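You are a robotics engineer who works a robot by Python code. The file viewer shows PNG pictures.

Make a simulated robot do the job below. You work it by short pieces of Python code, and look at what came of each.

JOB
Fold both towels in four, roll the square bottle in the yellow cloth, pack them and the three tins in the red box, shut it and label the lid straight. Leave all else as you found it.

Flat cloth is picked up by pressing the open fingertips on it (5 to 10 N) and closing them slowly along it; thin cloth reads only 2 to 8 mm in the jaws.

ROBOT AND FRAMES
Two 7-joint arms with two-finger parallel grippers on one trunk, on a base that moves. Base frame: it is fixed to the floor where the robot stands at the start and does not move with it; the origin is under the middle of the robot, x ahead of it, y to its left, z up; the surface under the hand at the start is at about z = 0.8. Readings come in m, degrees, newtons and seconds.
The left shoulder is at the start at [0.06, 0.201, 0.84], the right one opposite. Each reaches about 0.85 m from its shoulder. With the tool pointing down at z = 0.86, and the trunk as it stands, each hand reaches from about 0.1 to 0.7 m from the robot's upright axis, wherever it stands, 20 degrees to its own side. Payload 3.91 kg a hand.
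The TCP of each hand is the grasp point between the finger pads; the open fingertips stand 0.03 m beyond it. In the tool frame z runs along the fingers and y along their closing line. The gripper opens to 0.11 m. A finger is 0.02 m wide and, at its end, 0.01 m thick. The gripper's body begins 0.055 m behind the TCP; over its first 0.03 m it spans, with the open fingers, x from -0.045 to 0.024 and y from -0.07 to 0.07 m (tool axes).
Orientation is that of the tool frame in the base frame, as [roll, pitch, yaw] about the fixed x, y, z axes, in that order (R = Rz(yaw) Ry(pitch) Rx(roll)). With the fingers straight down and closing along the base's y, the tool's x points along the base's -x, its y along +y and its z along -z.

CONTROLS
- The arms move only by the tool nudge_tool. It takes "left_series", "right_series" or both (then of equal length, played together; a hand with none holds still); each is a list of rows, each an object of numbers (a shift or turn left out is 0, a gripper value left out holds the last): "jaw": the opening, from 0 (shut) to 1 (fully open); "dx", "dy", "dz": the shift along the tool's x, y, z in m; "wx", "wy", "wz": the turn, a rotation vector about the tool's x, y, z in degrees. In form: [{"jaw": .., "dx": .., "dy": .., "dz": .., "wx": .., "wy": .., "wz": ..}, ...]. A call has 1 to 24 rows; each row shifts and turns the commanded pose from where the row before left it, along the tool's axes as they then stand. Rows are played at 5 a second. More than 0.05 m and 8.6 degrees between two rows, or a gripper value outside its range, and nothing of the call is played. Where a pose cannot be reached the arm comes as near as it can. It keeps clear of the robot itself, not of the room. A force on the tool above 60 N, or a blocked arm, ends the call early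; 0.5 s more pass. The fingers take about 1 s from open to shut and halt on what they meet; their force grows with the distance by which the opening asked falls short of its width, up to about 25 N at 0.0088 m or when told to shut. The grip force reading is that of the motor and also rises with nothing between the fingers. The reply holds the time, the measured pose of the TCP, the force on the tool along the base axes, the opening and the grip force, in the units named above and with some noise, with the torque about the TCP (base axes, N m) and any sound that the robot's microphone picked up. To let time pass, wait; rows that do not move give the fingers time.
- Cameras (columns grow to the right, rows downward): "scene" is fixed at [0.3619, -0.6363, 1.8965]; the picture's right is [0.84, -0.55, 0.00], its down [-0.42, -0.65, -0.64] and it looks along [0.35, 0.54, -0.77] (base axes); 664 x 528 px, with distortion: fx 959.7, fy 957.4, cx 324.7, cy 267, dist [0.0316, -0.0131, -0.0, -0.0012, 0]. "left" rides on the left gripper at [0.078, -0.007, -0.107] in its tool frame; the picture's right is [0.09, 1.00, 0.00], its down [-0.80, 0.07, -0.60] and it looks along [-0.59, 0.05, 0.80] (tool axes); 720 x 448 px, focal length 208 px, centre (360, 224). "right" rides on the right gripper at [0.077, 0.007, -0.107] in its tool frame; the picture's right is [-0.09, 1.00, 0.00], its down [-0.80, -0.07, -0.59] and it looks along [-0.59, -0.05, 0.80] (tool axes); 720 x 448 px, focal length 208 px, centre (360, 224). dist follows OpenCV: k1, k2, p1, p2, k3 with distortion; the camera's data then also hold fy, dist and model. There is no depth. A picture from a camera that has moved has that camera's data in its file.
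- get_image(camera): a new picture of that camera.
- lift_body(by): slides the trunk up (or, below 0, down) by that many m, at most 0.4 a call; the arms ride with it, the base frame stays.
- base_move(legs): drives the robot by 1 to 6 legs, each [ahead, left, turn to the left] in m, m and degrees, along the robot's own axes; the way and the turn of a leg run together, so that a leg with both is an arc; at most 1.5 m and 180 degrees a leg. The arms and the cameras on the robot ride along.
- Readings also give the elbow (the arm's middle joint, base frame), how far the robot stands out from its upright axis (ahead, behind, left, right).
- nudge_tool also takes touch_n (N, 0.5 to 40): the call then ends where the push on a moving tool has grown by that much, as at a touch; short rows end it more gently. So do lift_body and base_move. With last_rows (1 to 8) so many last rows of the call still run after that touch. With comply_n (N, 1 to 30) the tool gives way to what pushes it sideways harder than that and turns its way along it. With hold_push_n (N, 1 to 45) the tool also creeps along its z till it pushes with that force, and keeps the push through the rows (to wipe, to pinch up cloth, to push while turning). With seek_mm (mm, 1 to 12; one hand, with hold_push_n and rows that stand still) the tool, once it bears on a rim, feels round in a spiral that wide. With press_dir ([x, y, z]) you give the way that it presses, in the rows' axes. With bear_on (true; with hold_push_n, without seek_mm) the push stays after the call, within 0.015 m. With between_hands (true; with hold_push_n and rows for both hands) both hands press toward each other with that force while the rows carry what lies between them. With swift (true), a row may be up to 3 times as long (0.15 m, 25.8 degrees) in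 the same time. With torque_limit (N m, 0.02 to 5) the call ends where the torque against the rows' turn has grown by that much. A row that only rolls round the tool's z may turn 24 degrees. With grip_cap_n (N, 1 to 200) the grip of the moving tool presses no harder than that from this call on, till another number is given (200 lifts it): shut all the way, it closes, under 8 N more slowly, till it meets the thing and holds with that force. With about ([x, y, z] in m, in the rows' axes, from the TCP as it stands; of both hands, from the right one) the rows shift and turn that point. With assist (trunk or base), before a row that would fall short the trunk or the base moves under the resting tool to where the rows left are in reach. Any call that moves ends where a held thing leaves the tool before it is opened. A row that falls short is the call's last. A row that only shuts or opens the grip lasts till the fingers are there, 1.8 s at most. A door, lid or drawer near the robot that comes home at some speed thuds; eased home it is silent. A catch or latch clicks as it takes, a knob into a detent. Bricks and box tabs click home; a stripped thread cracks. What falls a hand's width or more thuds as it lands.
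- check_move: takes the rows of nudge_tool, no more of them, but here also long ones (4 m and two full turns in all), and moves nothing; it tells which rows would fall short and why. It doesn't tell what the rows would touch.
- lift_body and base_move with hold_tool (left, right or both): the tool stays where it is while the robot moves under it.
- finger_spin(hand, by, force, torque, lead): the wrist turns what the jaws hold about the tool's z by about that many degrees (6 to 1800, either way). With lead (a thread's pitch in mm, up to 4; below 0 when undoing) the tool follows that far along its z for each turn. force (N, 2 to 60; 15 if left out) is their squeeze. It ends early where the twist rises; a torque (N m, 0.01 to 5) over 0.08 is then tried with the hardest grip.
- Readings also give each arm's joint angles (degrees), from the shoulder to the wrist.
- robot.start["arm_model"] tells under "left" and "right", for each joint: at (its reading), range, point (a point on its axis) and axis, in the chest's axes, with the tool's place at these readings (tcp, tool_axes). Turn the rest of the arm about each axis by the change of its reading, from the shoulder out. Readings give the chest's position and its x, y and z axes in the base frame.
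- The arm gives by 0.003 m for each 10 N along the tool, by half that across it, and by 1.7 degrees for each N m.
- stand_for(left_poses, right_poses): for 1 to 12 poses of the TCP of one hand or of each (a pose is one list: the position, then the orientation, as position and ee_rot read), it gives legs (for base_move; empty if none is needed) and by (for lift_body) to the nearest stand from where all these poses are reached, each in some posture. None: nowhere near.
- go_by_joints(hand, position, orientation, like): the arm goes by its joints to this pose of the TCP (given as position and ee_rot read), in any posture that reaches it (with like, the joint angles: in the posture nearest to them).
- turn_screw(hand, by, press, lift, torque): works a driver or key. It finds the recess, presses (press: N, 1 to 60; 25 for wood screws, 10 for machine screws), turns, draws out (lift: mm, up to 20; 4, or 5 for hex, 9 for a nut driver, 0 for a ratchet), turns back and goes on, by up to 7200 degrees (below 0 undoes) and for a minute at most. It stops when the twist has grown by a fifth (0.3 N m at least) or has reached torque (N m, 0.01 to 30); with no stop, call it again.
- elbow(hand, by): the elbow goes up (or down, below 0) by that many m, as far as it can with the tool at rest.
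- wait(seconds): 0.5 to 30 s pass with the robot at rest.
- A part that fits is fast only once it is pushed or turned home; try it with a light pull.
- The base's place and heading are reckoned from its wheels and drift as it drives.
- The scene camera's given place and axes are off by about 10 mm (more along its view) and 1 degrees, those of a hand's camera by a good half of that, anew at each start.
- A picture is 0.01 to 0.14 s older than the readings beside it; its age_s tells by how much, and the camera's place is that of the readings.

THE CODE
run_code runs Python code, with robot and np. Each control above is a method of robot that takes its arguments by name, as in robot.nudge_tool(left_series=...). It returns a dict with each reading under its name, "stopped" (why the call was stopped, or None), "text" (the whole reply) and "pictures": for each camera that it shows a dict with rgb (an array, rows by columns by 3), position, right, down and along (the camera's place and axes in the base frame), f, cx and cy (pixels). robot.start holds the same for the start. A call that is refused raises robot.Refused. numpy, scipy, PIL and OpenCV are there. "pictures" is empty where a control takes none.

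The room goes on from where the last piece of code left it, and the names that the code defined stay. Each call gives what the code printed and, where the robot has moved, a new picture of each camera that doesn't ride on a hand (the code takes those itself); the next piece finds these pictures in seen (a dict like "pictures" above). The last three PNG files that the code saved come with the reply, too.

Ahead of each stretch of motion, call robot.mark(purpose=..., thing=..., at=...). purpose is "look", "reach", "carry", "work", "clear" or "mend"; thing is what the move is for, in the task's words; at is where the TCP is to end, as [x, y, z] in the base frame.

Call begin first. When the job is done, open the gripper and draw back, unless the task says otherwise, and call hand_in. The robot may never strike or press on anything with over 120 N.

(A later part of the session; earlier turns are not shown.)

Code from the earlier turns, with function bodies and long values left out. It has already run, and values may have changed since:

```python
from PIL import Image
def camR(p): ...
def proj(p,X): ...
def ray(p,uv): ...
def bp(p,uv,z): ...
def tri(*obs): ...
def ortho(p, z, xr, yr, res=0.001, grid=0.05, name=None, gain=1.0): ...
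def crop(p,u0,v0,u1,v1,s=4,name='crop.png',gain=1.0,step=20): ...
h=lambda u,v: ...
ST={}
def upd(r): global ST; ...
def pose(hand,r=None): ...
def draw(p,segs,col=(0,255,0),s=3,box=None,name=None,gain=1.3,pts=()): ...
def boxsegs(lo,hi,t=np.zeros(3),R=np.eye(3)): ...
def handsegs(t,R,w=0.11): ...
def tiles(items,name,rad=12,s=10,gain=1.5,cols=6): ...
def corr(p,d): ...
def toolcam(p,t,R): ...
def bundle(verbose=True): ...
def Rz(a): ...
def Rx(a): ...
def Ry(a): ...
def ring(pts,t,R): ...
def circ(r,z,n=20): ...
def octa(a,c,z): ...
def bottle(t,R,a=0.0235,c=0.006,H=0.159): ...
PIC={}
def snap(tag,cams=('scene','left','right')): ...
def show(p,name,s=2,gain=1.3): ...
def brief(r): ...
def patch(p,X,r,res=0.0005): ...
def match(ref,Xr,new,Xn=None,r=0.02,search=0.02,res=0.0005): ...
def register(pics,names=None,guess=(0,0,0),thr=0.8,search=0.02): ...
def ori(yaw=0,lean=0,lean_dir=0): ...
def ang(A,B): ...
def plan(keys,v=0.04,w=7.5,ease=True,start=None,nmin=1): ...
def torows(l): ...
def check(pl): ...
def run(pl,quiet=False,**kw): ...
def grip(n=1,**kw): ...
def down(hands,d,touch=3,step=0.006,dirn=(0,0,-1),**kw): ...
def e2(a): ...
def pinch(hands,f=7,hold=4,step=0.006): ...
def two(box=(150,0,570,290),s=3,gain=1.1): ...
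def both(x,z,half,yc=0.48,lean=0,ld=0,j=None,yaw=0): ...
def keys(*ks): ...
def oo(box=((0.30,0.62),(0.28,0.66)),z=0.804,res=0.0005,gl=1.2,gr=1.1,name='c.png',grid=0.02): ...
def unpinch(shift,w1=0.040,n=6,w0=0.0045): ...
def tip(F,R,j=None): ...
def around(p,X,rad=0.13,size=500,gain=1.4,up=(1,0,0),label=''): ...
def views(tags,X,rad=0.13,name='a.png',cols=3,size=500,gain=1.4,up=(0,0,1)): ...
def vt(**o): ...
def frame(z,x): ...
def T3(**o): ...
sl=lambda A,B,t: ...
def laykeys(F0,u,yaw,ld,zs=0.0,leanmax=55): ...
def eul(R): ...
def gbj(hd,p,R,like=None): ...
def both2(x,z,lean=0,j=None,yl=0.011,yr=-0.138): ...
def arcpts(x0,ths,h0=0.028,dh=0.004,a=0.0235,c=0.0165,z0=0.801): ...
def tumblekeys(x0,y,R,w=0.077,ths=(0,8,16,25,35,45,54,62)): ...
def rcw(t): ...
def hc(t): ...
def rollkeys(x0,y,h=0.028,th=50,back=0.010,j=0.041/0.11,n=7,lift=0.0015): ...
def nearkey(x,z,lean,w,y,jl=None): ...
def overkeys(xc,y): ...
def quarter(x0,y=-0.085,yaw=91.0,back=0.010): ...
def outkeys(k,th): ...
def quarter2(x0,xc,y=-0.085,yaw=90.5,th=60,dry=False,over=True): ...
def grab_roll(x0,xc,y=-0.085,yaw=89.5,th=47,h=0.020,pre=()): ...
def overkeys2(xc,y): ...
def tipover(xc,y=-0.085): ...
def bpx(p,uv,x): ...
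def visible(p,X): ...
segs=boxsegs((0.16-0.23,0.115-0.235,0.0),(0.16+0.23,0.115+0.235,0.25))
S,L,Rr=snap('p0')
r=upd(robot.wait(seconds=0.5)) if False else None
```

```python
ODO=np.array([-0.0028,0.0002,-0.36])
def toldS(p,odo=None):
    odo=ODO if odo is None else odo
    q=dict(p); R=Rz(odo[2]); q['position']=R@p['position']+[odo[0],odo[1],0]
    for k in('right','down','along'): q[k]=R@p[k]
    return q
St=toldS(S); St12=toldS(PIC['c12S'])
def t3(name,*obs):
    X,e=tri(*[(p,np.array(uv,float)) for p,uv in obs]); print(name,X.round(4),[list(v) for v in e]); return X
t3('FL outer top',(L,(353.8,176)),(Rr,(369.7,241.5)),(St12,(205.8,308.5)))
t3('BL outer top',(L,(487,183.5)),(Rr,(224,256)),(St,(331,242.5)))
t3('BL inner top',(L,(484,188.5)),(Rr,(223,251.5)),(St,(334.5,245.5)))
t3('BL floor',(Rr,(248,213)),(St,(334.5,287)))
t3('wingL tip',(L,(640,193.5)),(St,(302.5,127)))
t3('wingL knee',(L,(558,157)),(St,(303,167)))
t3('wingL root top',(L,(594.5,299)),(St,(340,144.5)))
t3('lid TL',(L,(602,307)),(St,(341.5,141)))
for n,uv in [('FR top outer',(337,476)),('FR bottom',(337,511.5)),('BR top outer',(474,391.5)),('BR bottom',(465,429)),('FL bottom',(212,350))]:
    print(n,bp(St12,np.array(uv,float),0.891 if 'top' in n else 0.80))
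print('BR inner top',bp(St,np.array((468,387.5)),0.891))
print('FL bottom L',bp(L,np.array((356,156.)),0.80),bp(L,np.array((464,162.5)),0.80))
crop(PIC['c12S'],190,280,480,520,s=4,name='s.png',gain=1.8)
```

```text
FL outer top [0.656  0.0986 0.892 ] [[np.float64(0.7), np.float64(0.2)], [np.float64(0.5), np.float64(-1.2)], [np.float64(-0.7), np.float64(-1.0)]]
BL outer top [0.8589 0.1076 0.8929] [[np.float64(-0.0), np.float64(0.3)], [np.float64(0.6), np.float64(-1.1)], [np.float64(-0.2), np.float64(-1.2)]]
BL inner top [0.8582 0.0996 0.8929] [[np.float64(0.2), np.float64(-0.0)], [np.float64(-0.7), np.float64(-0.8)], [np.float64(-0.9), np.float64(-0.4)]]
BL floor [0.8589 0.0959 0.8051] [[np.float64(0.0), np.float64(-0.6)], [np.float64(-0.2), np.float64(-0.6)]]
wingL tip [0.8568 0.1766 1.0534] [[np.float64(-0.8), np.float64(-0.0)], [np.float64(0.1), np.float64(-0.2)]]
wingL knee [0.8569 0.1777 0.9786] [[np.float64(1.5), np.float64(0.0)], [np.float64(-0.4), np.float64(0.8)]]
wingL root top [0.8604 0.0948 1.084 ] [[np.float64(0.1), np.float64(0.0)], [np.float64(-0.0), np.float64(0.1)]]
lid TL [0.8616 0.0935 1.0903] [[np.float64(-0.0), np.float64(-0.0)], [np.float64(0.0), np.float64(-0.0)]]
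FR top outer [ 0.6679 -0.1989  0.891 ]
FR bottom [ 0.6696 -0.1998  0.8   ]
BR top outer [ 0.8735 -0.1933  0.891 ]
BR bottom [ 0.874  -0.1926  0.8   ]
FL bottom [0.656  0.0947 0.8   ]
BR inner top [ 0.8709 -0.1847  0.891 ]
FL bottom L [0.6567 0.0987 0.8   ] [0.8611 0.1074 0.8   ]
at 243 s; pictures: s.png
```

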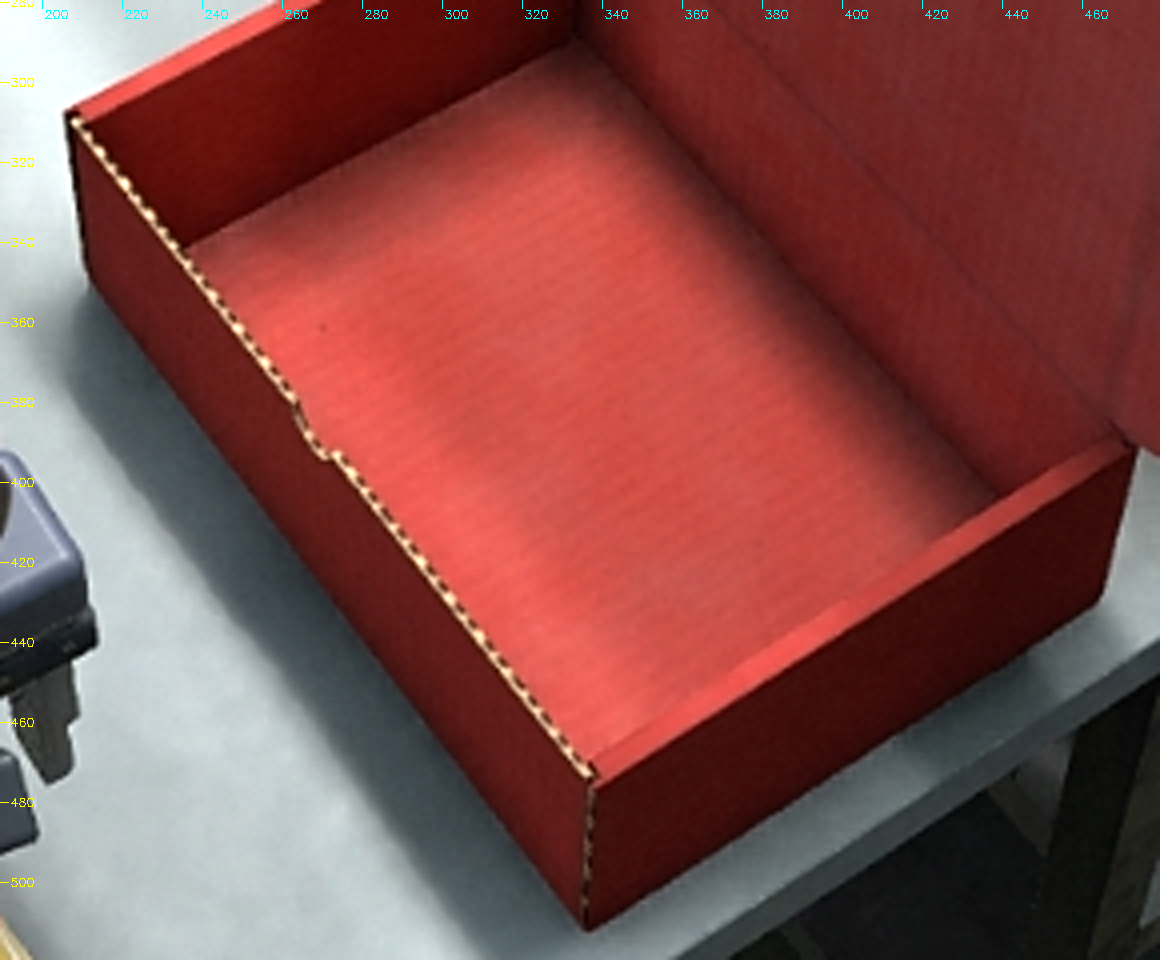

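```python
BC=np.array([0.7645,-0.046,0]); BY=2.5
def bx(u,v,z): return BC+Rz(BY)@np.array([u,v,z])
robot.mark(purpose='reach',thing='pink towel',at=[0.585,0.328,0.93])
kr=[((0.635,0.13,0.985),ori(90),0.72),((0.584,0.326,0.93),ori(90),0.77)]
kl=[((0.585,0.36,1.04),ori(-90),0.77),((0.425,0.478,0.955),ori(-93),0.77)]
pl=plan({'left':kl,'right':kr},v=0.045)
r=check(pl)
if 'every row' in r['text']:
    r=run(pl)
    S,L,Rr=snap('p1')
    crop(L,180,20,540,290,s=3,name='a.png',gain=1.1); crop(Rr,180,20,540,290,s=3,name='b.png',gain=1.2)
```

```text
11 rows; check: every row is in reach
t 246.0 stopped: None
  left [0.4242 0.4782 0.9552] [-179.8    0.2   87. ] F [0.1 0.  0. ] w 0.0863 g 0.2 q [  16   11  -20  132  -27   29 -105]
  right [0.5837 0.3262 0.9301] [179.8   0.  -90.1] F [-0.2 -0.1  0.3] w 0.0842 g 0.0 q [-42  74   9  63 -26  61 -28]
   left joints allow a turn about the tool's z of: [70.0, -360.0] | right joints allow a turn about the tool's z of: [240.0, -160.0] | trunk travel left (down, up): [-0.573, 0.017] | robot x, y, heading: [0.1518, 0.116, -0.4] | chest position: [0.1536, 0.1173, 1.1287]
  miss left [-0.8  0.2  0.2] 0.3
  miss right [-0.3  0.2  0.1] 0.2
at 246 s; pictures: scene, a.png, b.png
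```

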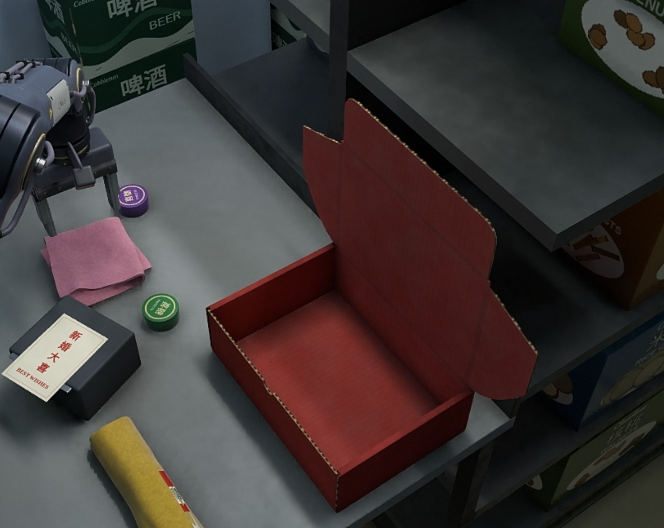

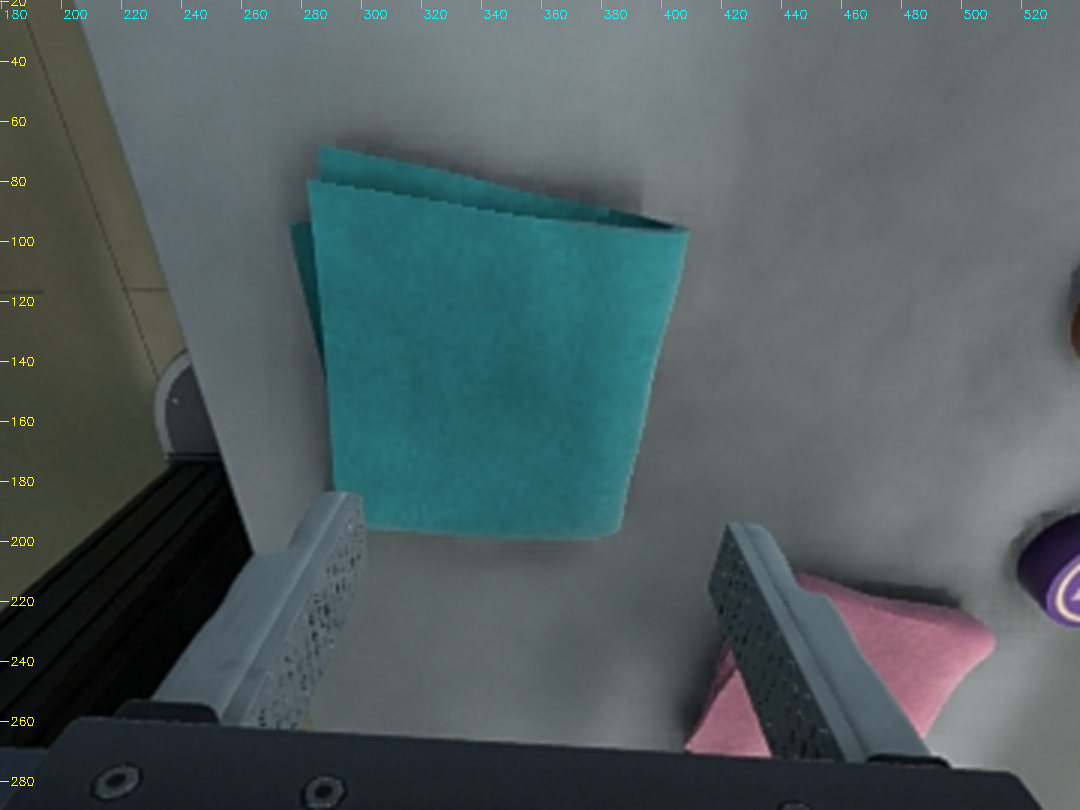

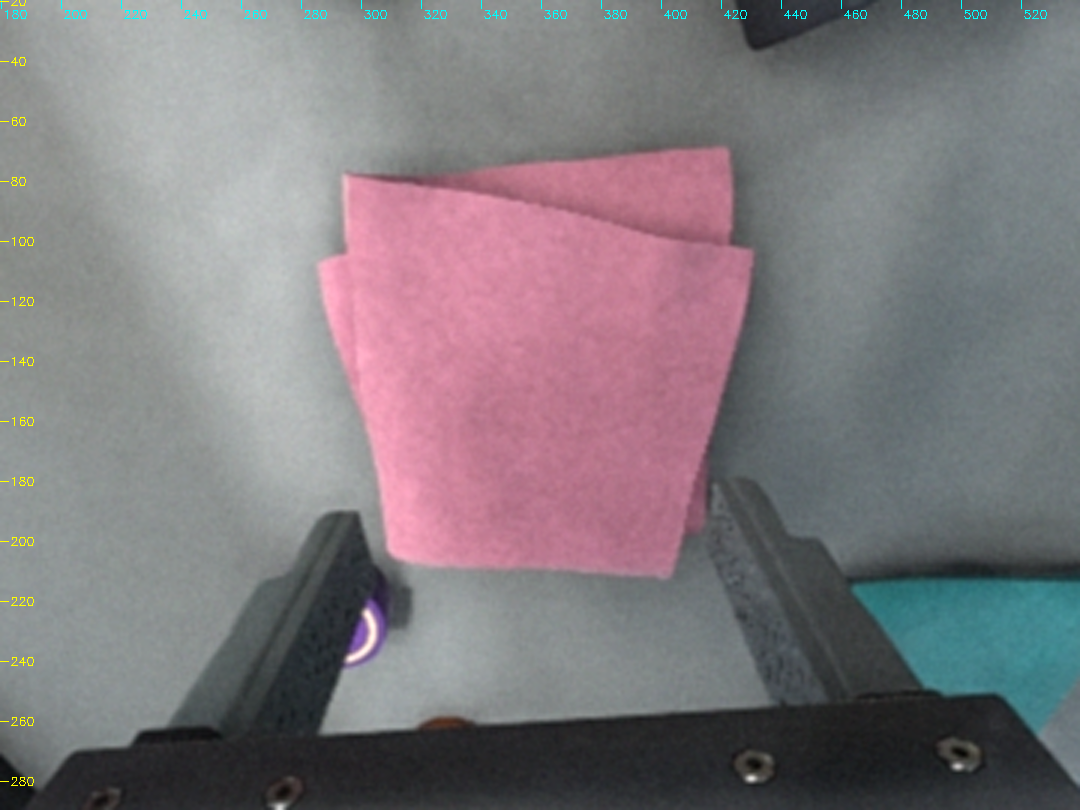

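```python
a=ortho(Rr,0.813,(0.49,0.68),(0.23,0.43),0.0004,0.02,gain=1.1); b=ortho(L,0.813,(0.31,0.50),(0.38,0.58),0.0004,0.02,gain=1.3)
Image.fromarray(np.hstack([b,a])).save('a.png')
for uv,z in [((294,77),.82),((430,103),.815),((403,212),.818),((309,205),.82),((285.5,108),.808),((422,68),.806),((414,196),.808)]: print('pink',bp(Rr,np.array(uv,float),z))
for uv,z in [((282,80),.815),((409,96),.82),((386,198),.82),((291,196),.818),((286,68),.808),((276,94),.803)]: print('teal',bp(L,np.array(uv,float),z))
```

```text
Traceback (most recent call last):
  File "code95", line 2, in <module>
    Image.fromarray(np.hstack([b,a])).save('a.png')
                    ~~~~~~~~~^^^^^^^
ValueError: all the input array dimensions except for the concatenation axis must match exactly, but along dimension 0, the array at index 0 has size 475 and the array at index 1 has size 476
at 246 s; pictures: none, as the robot has not moved
```

```python
Image.fromarray(np.hstack([b[:475],a[:475]])).save('a.png')
for uv,z in [((294,77),.82),((430,103),.815),((403,212),.818),((309,205),.82),((285.5,108),.808),((422,68),.806),((414,196),.808)]: print('pink',bp(Rr,np.array(uv,float),z))
for uv,z in [((282,80),.815),((409,96),.82),((386,198),.82),((291,196),.818),((286,68),.808),((276,94),.803)]: print('teal',bp(L,np.array(uv,float),z))
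```

```text
pink [0.6312 0.2533 0.82  ]
pink [0.5136 0.284  0.815 ]
pink [0.535 0.401 0.818]
pink [0.649  0.3786 0.82  ]
pink [0.6493 0.2764 0.808 ]
pink [0.521  0.2575 0.806 ]
pink [0.5203 0.3852 0.808 ]
teal [0.347 0.544 0.815]
teal [0.4698 0.5353 0.82  ]
teal [0.4595 0.4218 0.82  ]
teal [0.3359 0.4194 0.818 ]
teal [0.3505 0.5533 0.808 ]
teal [0.3347 0.5312 0.803 ]
at 246 s; pictures: a.png
```

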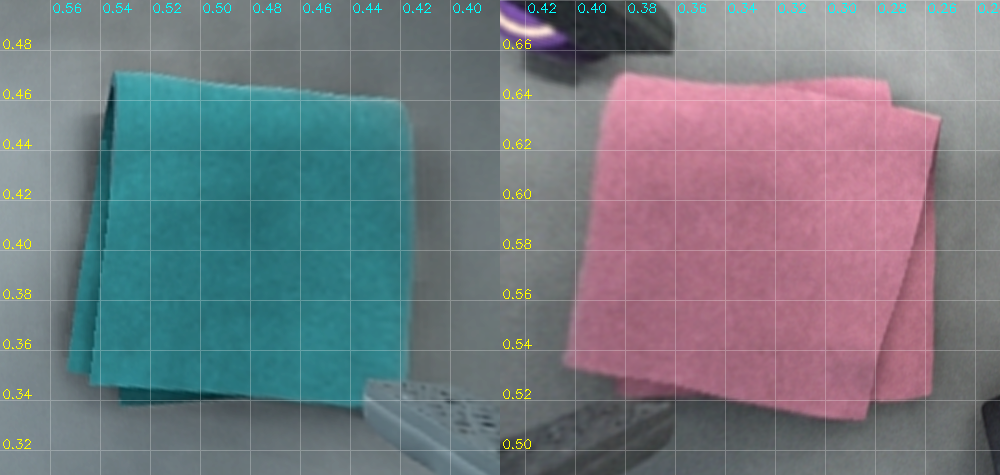

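```python
robot.mark(purpose='reach',thing='pink towel',at=[0.583,0.33,0.846])
pl=plan({'right':[((0.583,0.330,0.851),ori(85.5),0.076/0.11)]},v=0.025)
r=run(pl)
r=pinch(['right'],f=8,hold=4,step=0.006)
S,L,Rr=snap('p2')
crop(L,360,150,600,290,s=4,name='a.png',gain=1.3); crop(Rr,200,0,520,290,s=3,name='b.png',gain=1.2); crop(S,10,190,190,330,s=5,name='s.png',gain=1.3)
```

```text
t 247.8 stopped: None
  left [0.4243 0.4782 0.9552] [-179.8    0.2   87. ] F [0.1 0.  0. ] w 0.0863 g 0.1 q [  16   11  -20  132  -27   29 -105]
  right [0.584  0.3293 0.8512] [-179.9   -0.2  -94.4] F [-0.2 -0.1  0.7] w 0.0763 g 0.1 q [-41  83   6  61 -27  54 -24]
   right joints allow a turn about the tool's z of: [230.0, -160.0] | trunk travel left (down, up): [-0.573, 0.017] | robot x, y, heading: [0.1518, 0.116, -0.4] | chest position: [0.1536, 0.1173, 1.1287]
  miss right [ 1.  -0.7  0.2] 0.2
t 254.1 stopped: None
  left [0.4242 0.4781 0.9553] [-179.8    0.2   87. ] F [0.1 0.  0. ] w 0.0863 g 0.1 q [  16   11  -20  132  -27   29 -105]
  right [0.5845 0.3301 0.8447] [-179.8    0.2  -94.8] F [0.7 0.7 8.7] w 0.0181 g 24.1 q [-41  84   6  61 -27  53 -23]
   right joints allow a turn about the tool's z of: [230.0, -160.0] | trunk travel left (down, up): [-0.573, 0.017] | robot x, y, heading: [0.1518, 0.116, -0.4] | chest position: [0.1533, 0.1172, 1.1288]
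at 254 s; pictures: scene, a.png, b.png, s.png
```

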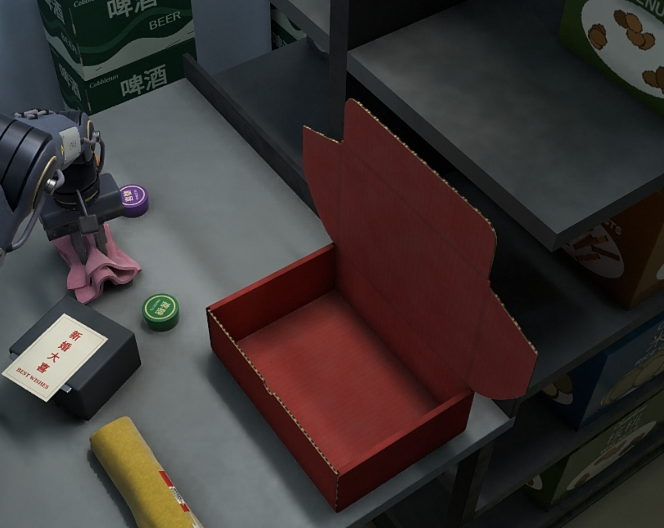

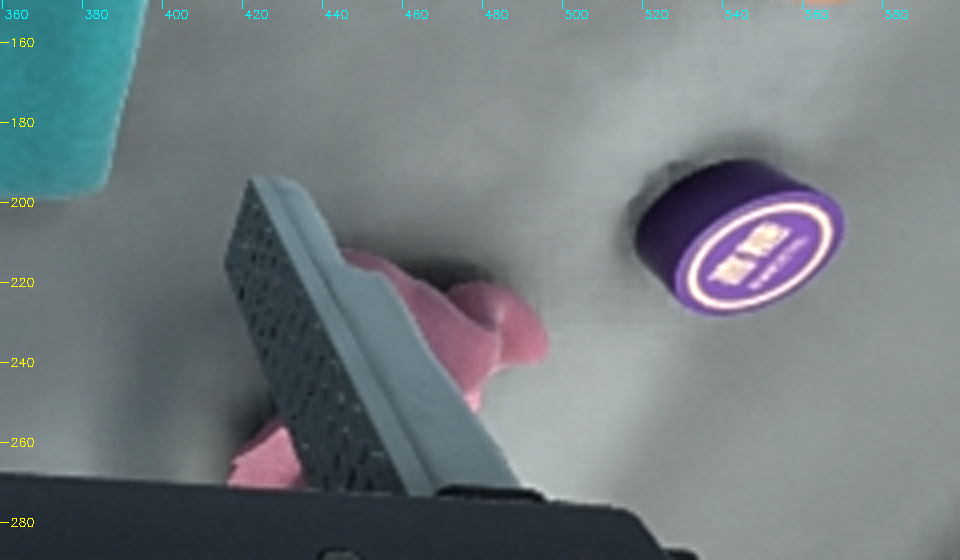

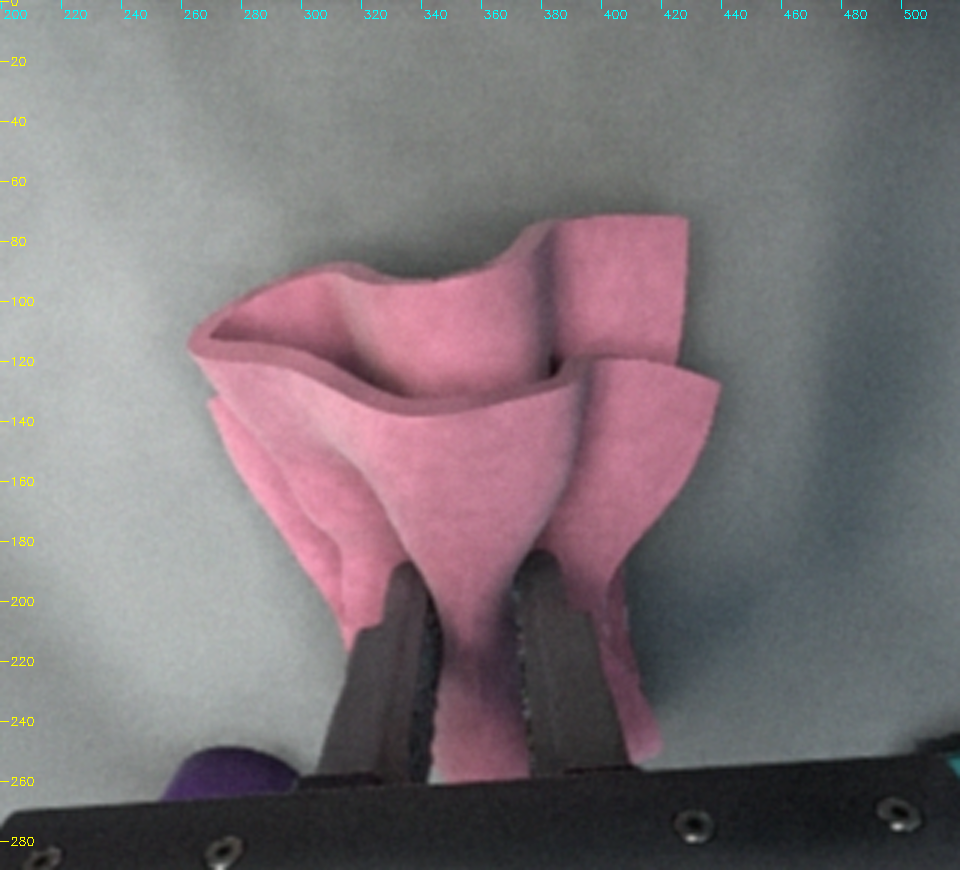

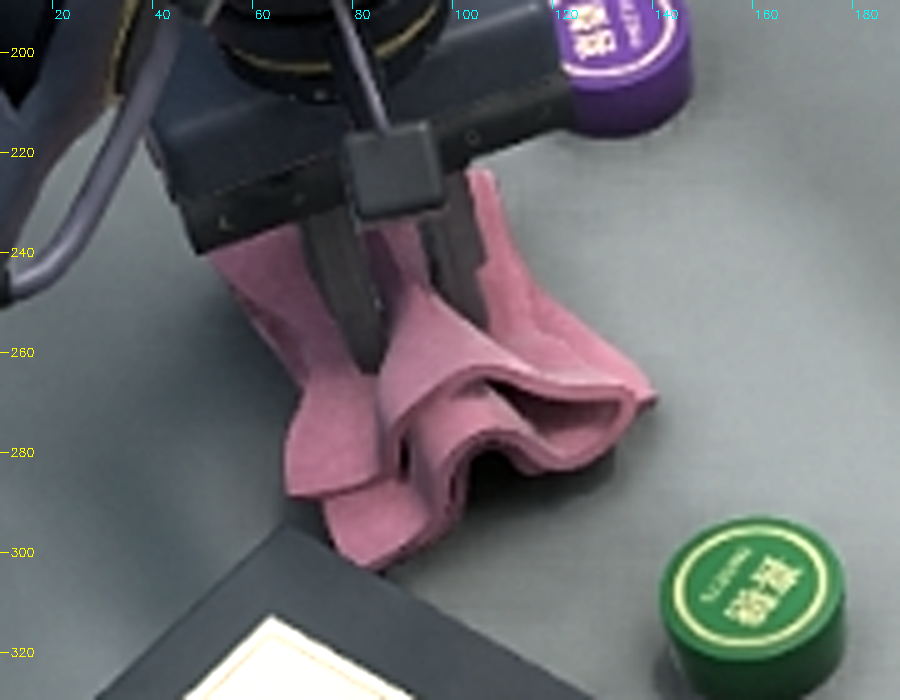

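```python
robot.mark(purpose='carry',thing='pink towel',at=list(bx(0.012,-0.064,0.85).round(3)))
pl=plan({'right':[((0.585,0.329,0.89),ori(85),None),((0.60,0.305,0.95),ori(78),None)]},v=0.02)
r=run(pl)
S,L,Rr=snap('p3')
crop(L,360,150,720,300,s=3,name='a.png',gain=1.3); crop(Rr,200,0,520,290,s=3,name='b.png',gain=1.2); crop(S,10,130,220,330,s=5,name='s.png',gain=1.3)
```

```text
t 256.1 stopped: None
  left [0.4242 0.4782 0.9553] [-179.8    0.2   87. ] F [-0.1  0.2  0. ] w 0.0863 g 0.1 q [  16   11  -20  132  -27   29 -105]
  right [0.5996 0.3048 0.9462] [ 179.9   -0.4 -101.4] F [-0.2 -0.1  0. ] w 0.0173 g 22.2 q [-41  71   6  64 -24  62 -20]
   right joints allow a turn about the tool's z of: [230.0, -170.0] | trunk travel left (down, up): [-0.573, 0.017] | robot x, y, heading: [0.1518, 0.116, -0.4] | chest position: [0.1536, 0.1172, 1.1287]
  miss right [-0.4 -0.2 -3.8] 0.7
at 256 s; pictures: scene, a.png, b.png, s.png
```

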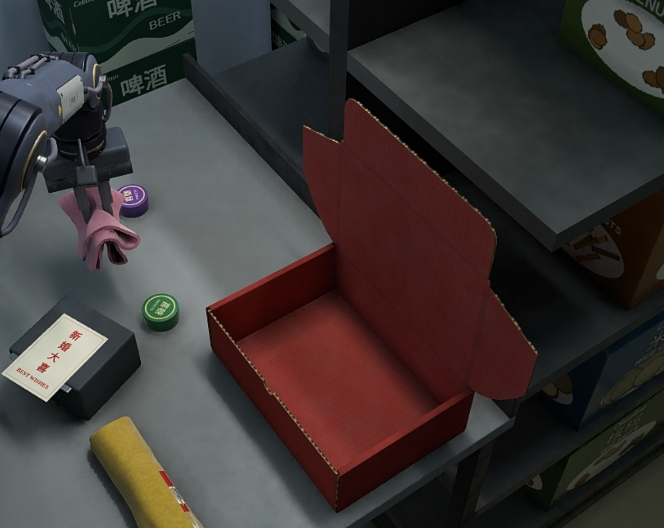

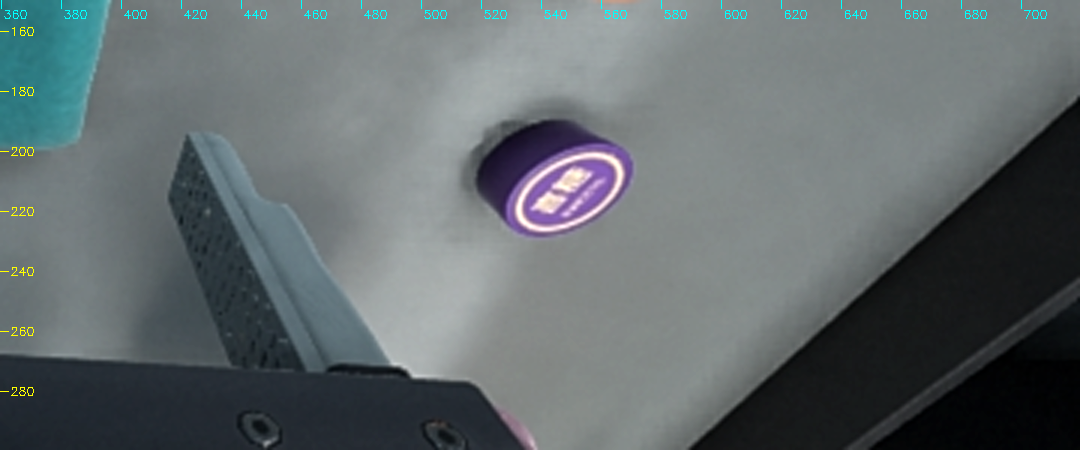

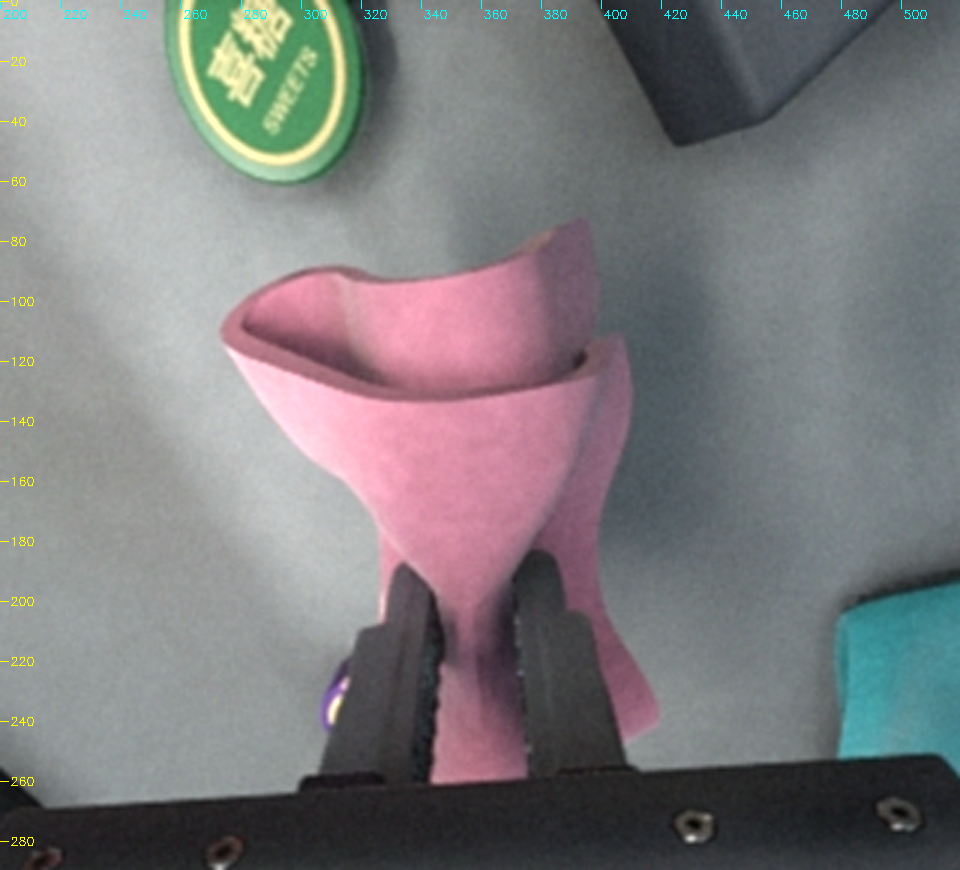

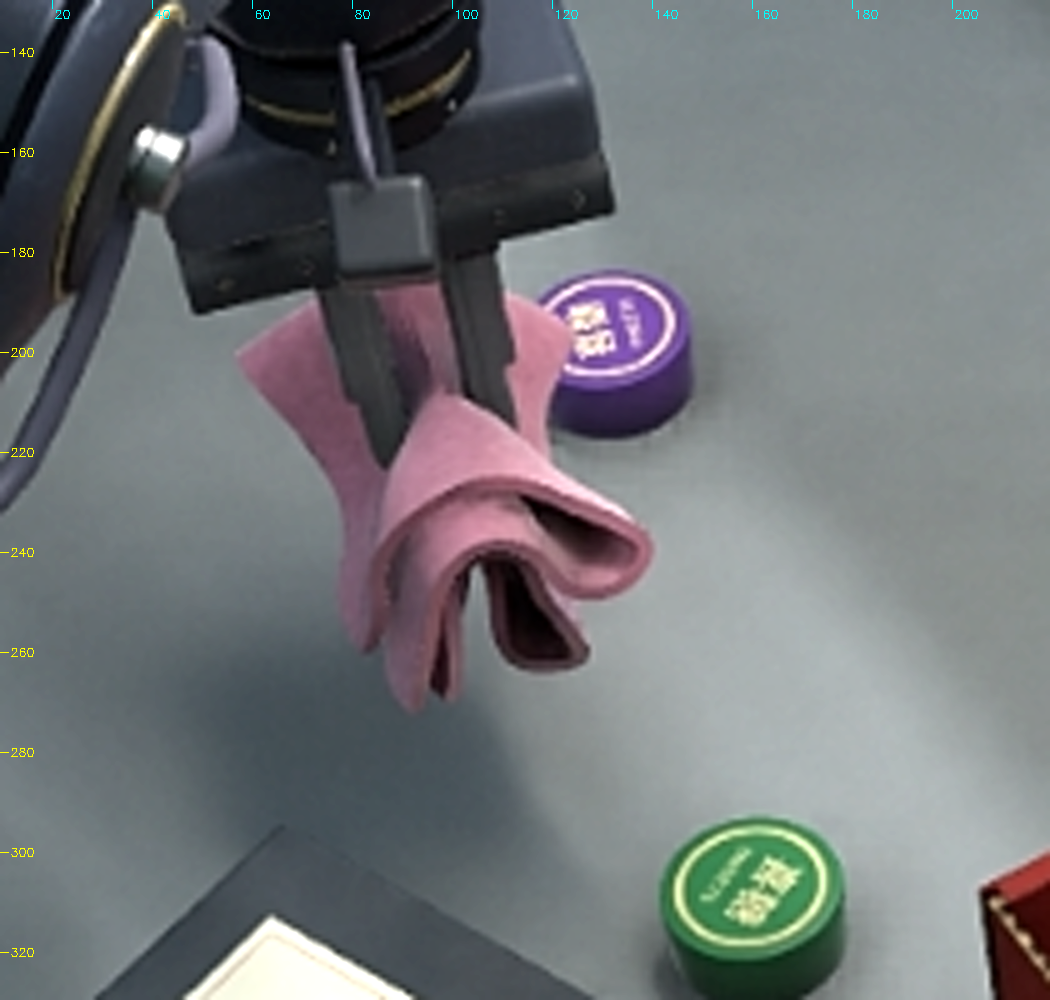

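```python
R0=ori(2.5)
kr=[((0.655,0.19,0.995),ori(55),None),(bx(0.0,0.0,0.995),ori(14),None),(bx(0.012,-0.032,0.94),R0,None),(bx(0.012,-0.034,0.895),R0,None)]
pl=plan({'right':kr},v=0.04)
r=check(pl)
if 'every row' in r['text']:
    r=run(pl)
    S,L,Rr=snap('p4')
    crop(Rr,160,0,560,290,s=3,name='b.png',gain=1.3); crop(S,200,230,480,500,s=4,name='s.png',gain=1.5)
```

```text
14 rows; check: every row is in reach
t 260.2 stopped: None
  left [0.4243 0.4776 0.9554] [-179.8    0.2   87. ] F [-0.1  0.1  0.1] w 0.0863 g 0.1 q [  16   11  -20  132  -27   29 -105]
  right [ 0.7765 -0.0797  0.8948] [ 180.     0.1 -177.7] F [-0.2  0.2  0.2] w 0.0166 g 20.9 q [ -6  65 -12  60 -11  56   4]
   right joints allow a turn about the tool's z of: [190.0, -190.0] | trunk travel left (down, up): [-0.573, 0.017] | robot x, y, heading: [0.1518, 0.116, -0.4] | chest position: [0.1541, 0.1161, 1.1287]
  miss right [-1.5 -0.3 -0.2] 0.2
at 260 s; pictures: scene, b.png, s.png
```

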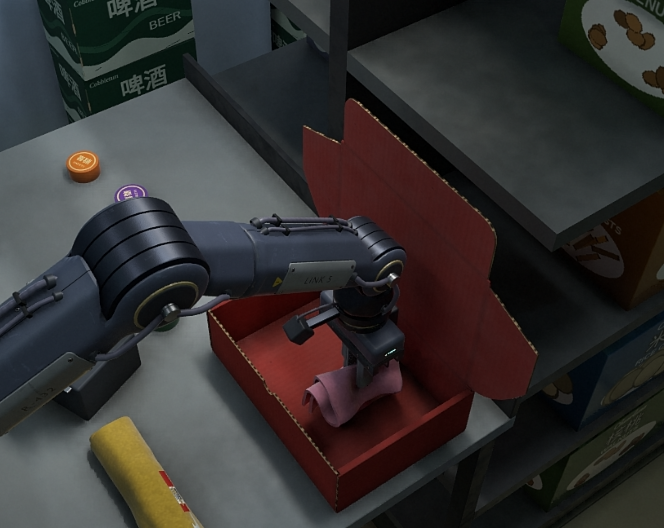

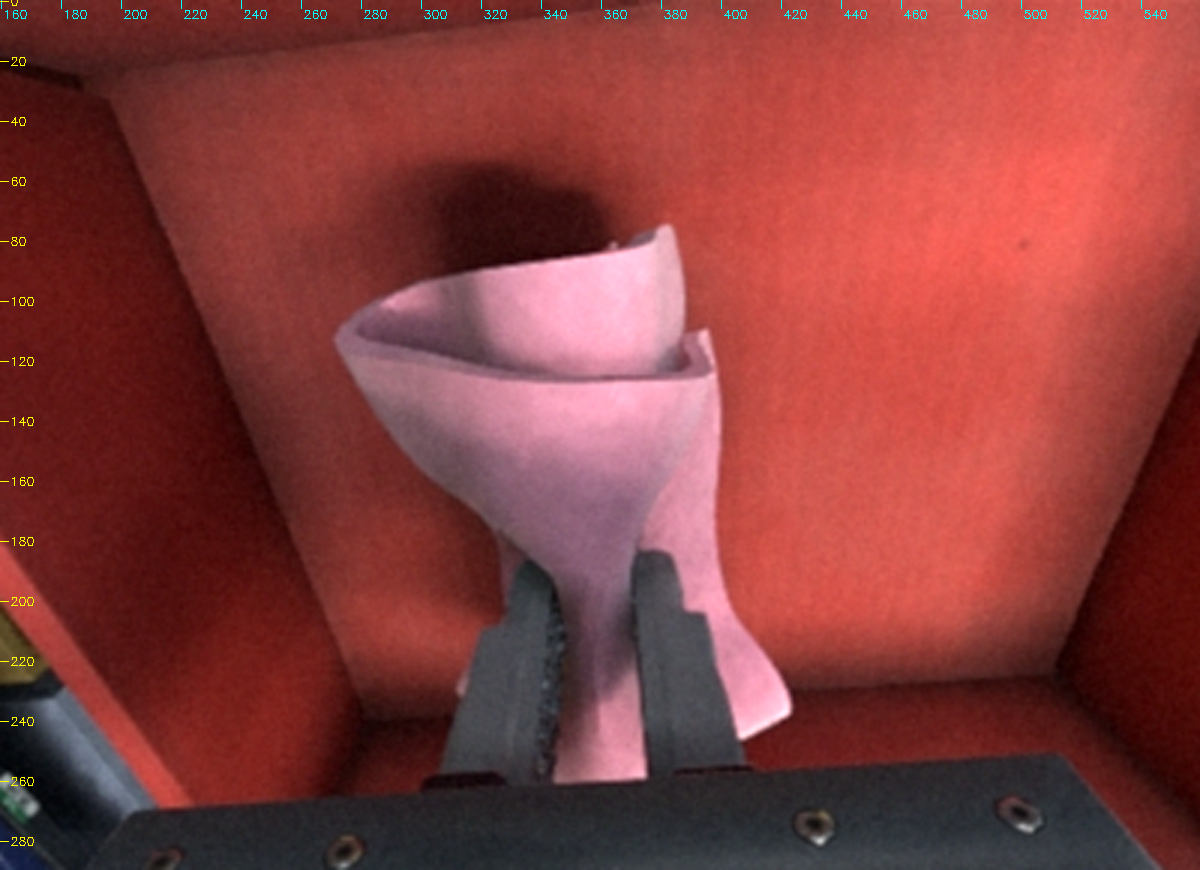

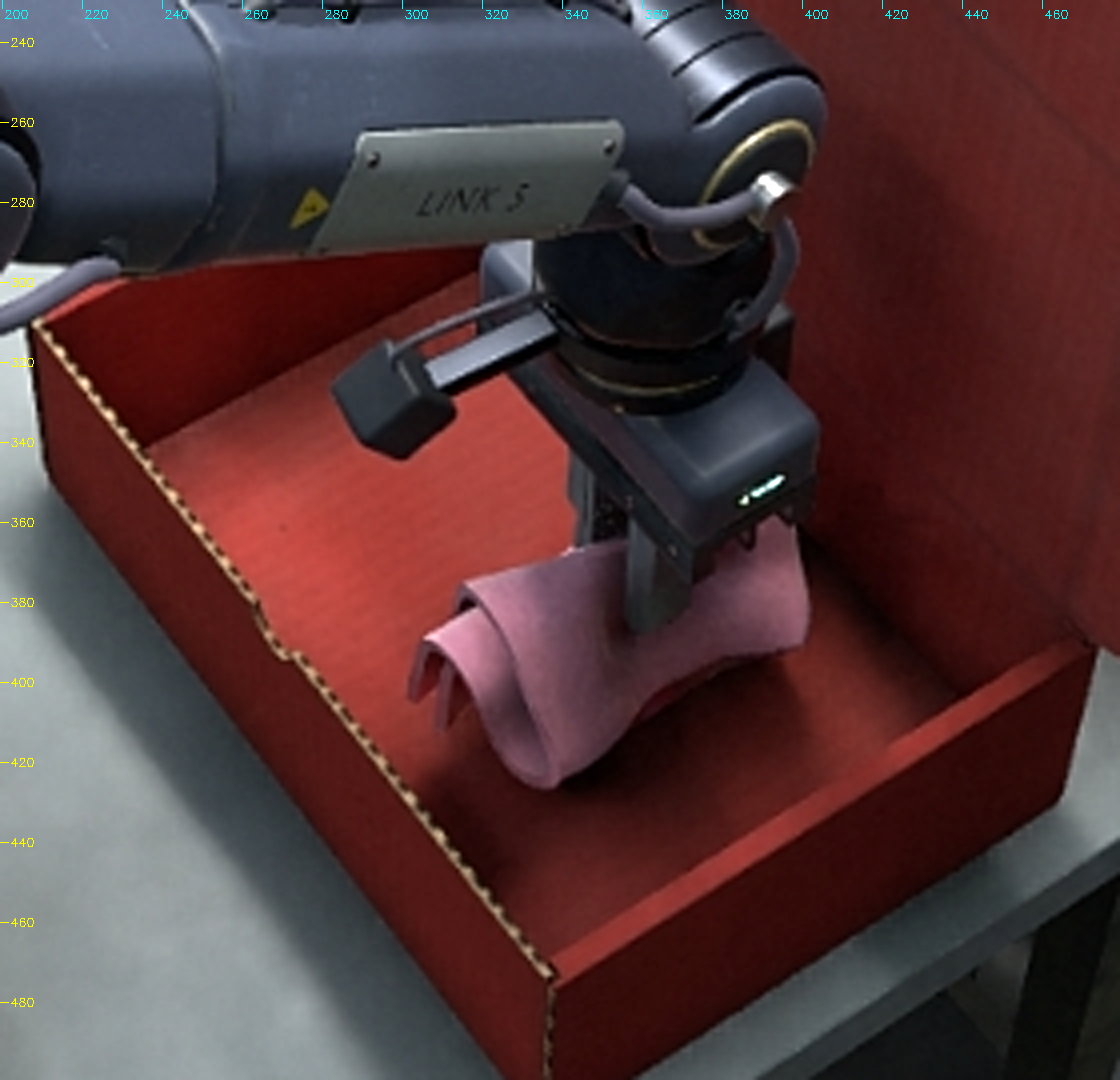

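```python
pl=plan({'right':[(bx(0.012,-0.036,0.886),R0,None),(bx(0.012,-0.060,0.866),R0,None),(bx(0.012,-0.066,0.857),R0,None)]},v=0.010,ease=False)
r=run(pl,quiet=True); brief(r)
S,L,Rr=snap('p5')
crop(Rr,160,0,560,290,s=3,name='b.png',gain=1.3); crop(S,260,300,480,500,s=5,name='s.png',gain=1.5)
```

```text
t 262.3 stopped: None
  left [0.4242 0.4777 0.9554] [-179.8    0.2   87.1] F [-0.3  0.   0.1] w 0.0863 g 0.0 q [  16   11  -20  132  -27   29 -105]
  right [ 0.7797 -0.1108  0.8582] [ 179.7    0.2 -177.8] F [0.5 1.1 3.7] w 0.0166 g 20.6 q [ -1  68 -12  57 -11  54   1]
   right joints allow a turn about the tool's z of: [200.0, -190.0] | trunk travel left (down, up): [-0.573, 0.017] | robot x, y, heading: [0.1518, 0.116, -0.4] | chest position: [0.1539, 0.1162, 1.1288]
at 262 s; pictures: scene, b.png, s.png
```

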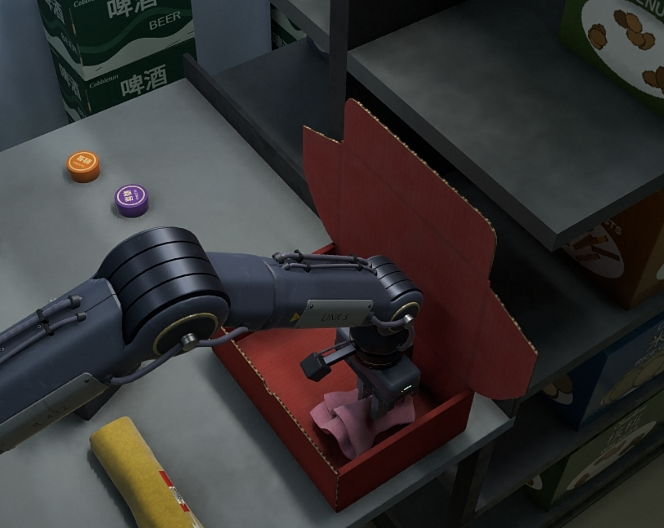

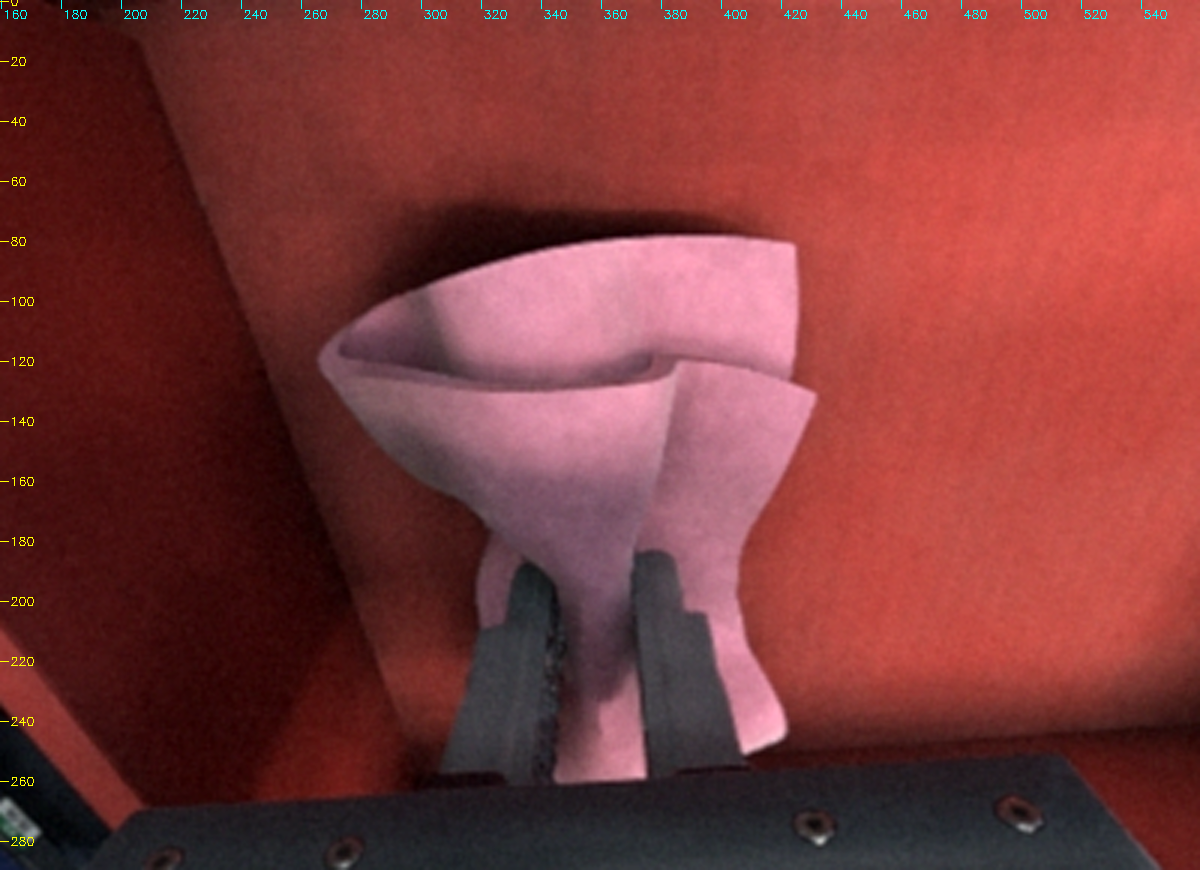

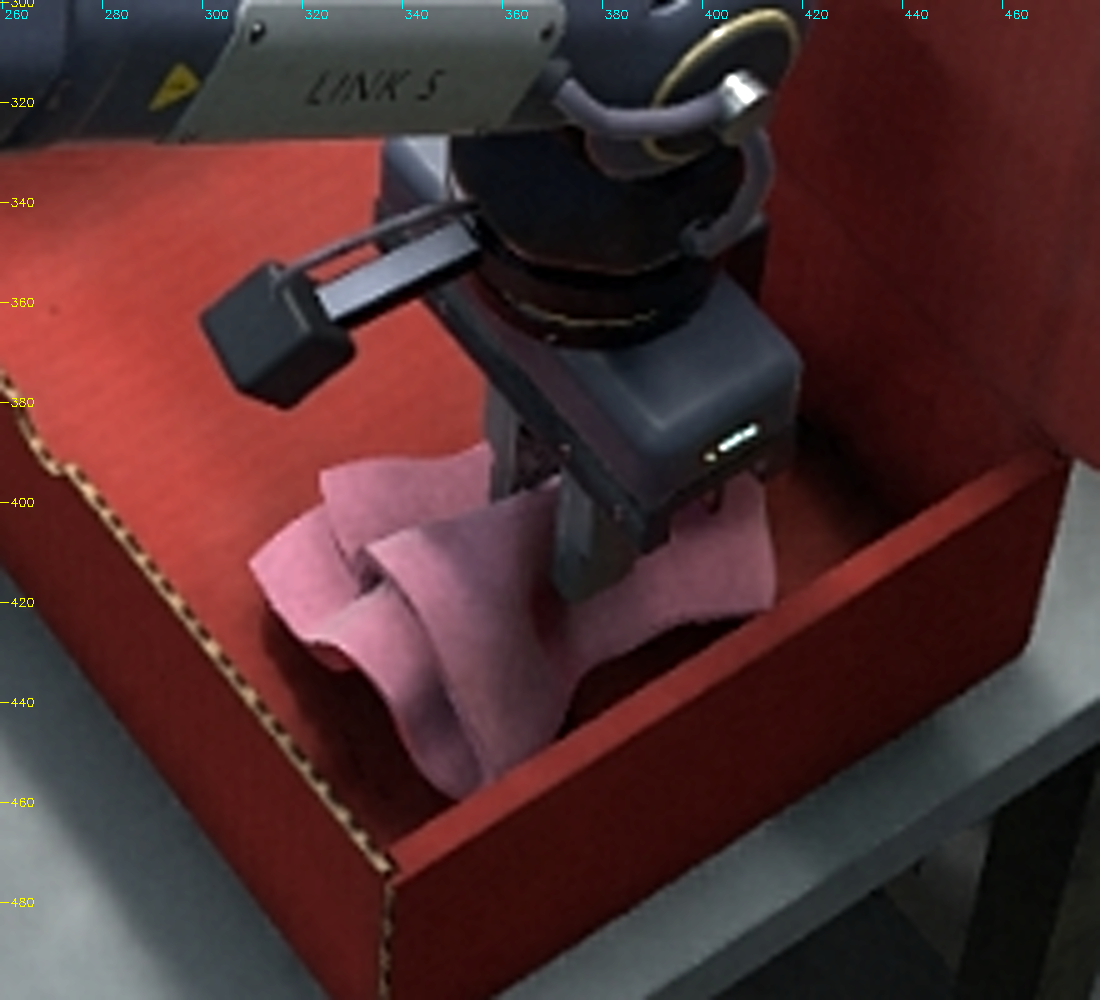

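```python
crop(S,295,380,425,475,s=9,name='s.png',gain=2.2); crop(PIC['p4S'],290,345,420,440,s=9,name='a.png',gain=2.2)
print(ST['right_ft_torque'])
for uv in [(424,80),(431,131),(422,245)]: print(bp(Rr,np.array(uv,float),0.82))
print(t3('c2',(Rr,(424,80.5)),(toldS(S),(309.5,412))),t3('c1',(Rr,(431,131)),(toldS(S),(323.5,394))))
```

```text
[0.14, -0.01, 0.12]
[ 0.7111 -0.0696  0.82  ]
[ 0.7386 -0.0614  0.82  ]
[ 0.8389 -0.0545  0.82  ]
c2 [ 0.7122 -0.0679  0.812 ] [[np.float64(-0.9), np.float64(0.9)], [np.float64(-0.5), np.float64(-0.1)]]
c1 [ 0.736  -0.0651  0.8312] [[np.float64(-0.2), np.float64(0.4)], [np.float64(-0.2), np.float64(0.0)]]
[ 0.7122 -0.0679  0.812 ] [ 0.736  -0.0651  0.8312]
at 262 s; pictures: s.png, a.png
```

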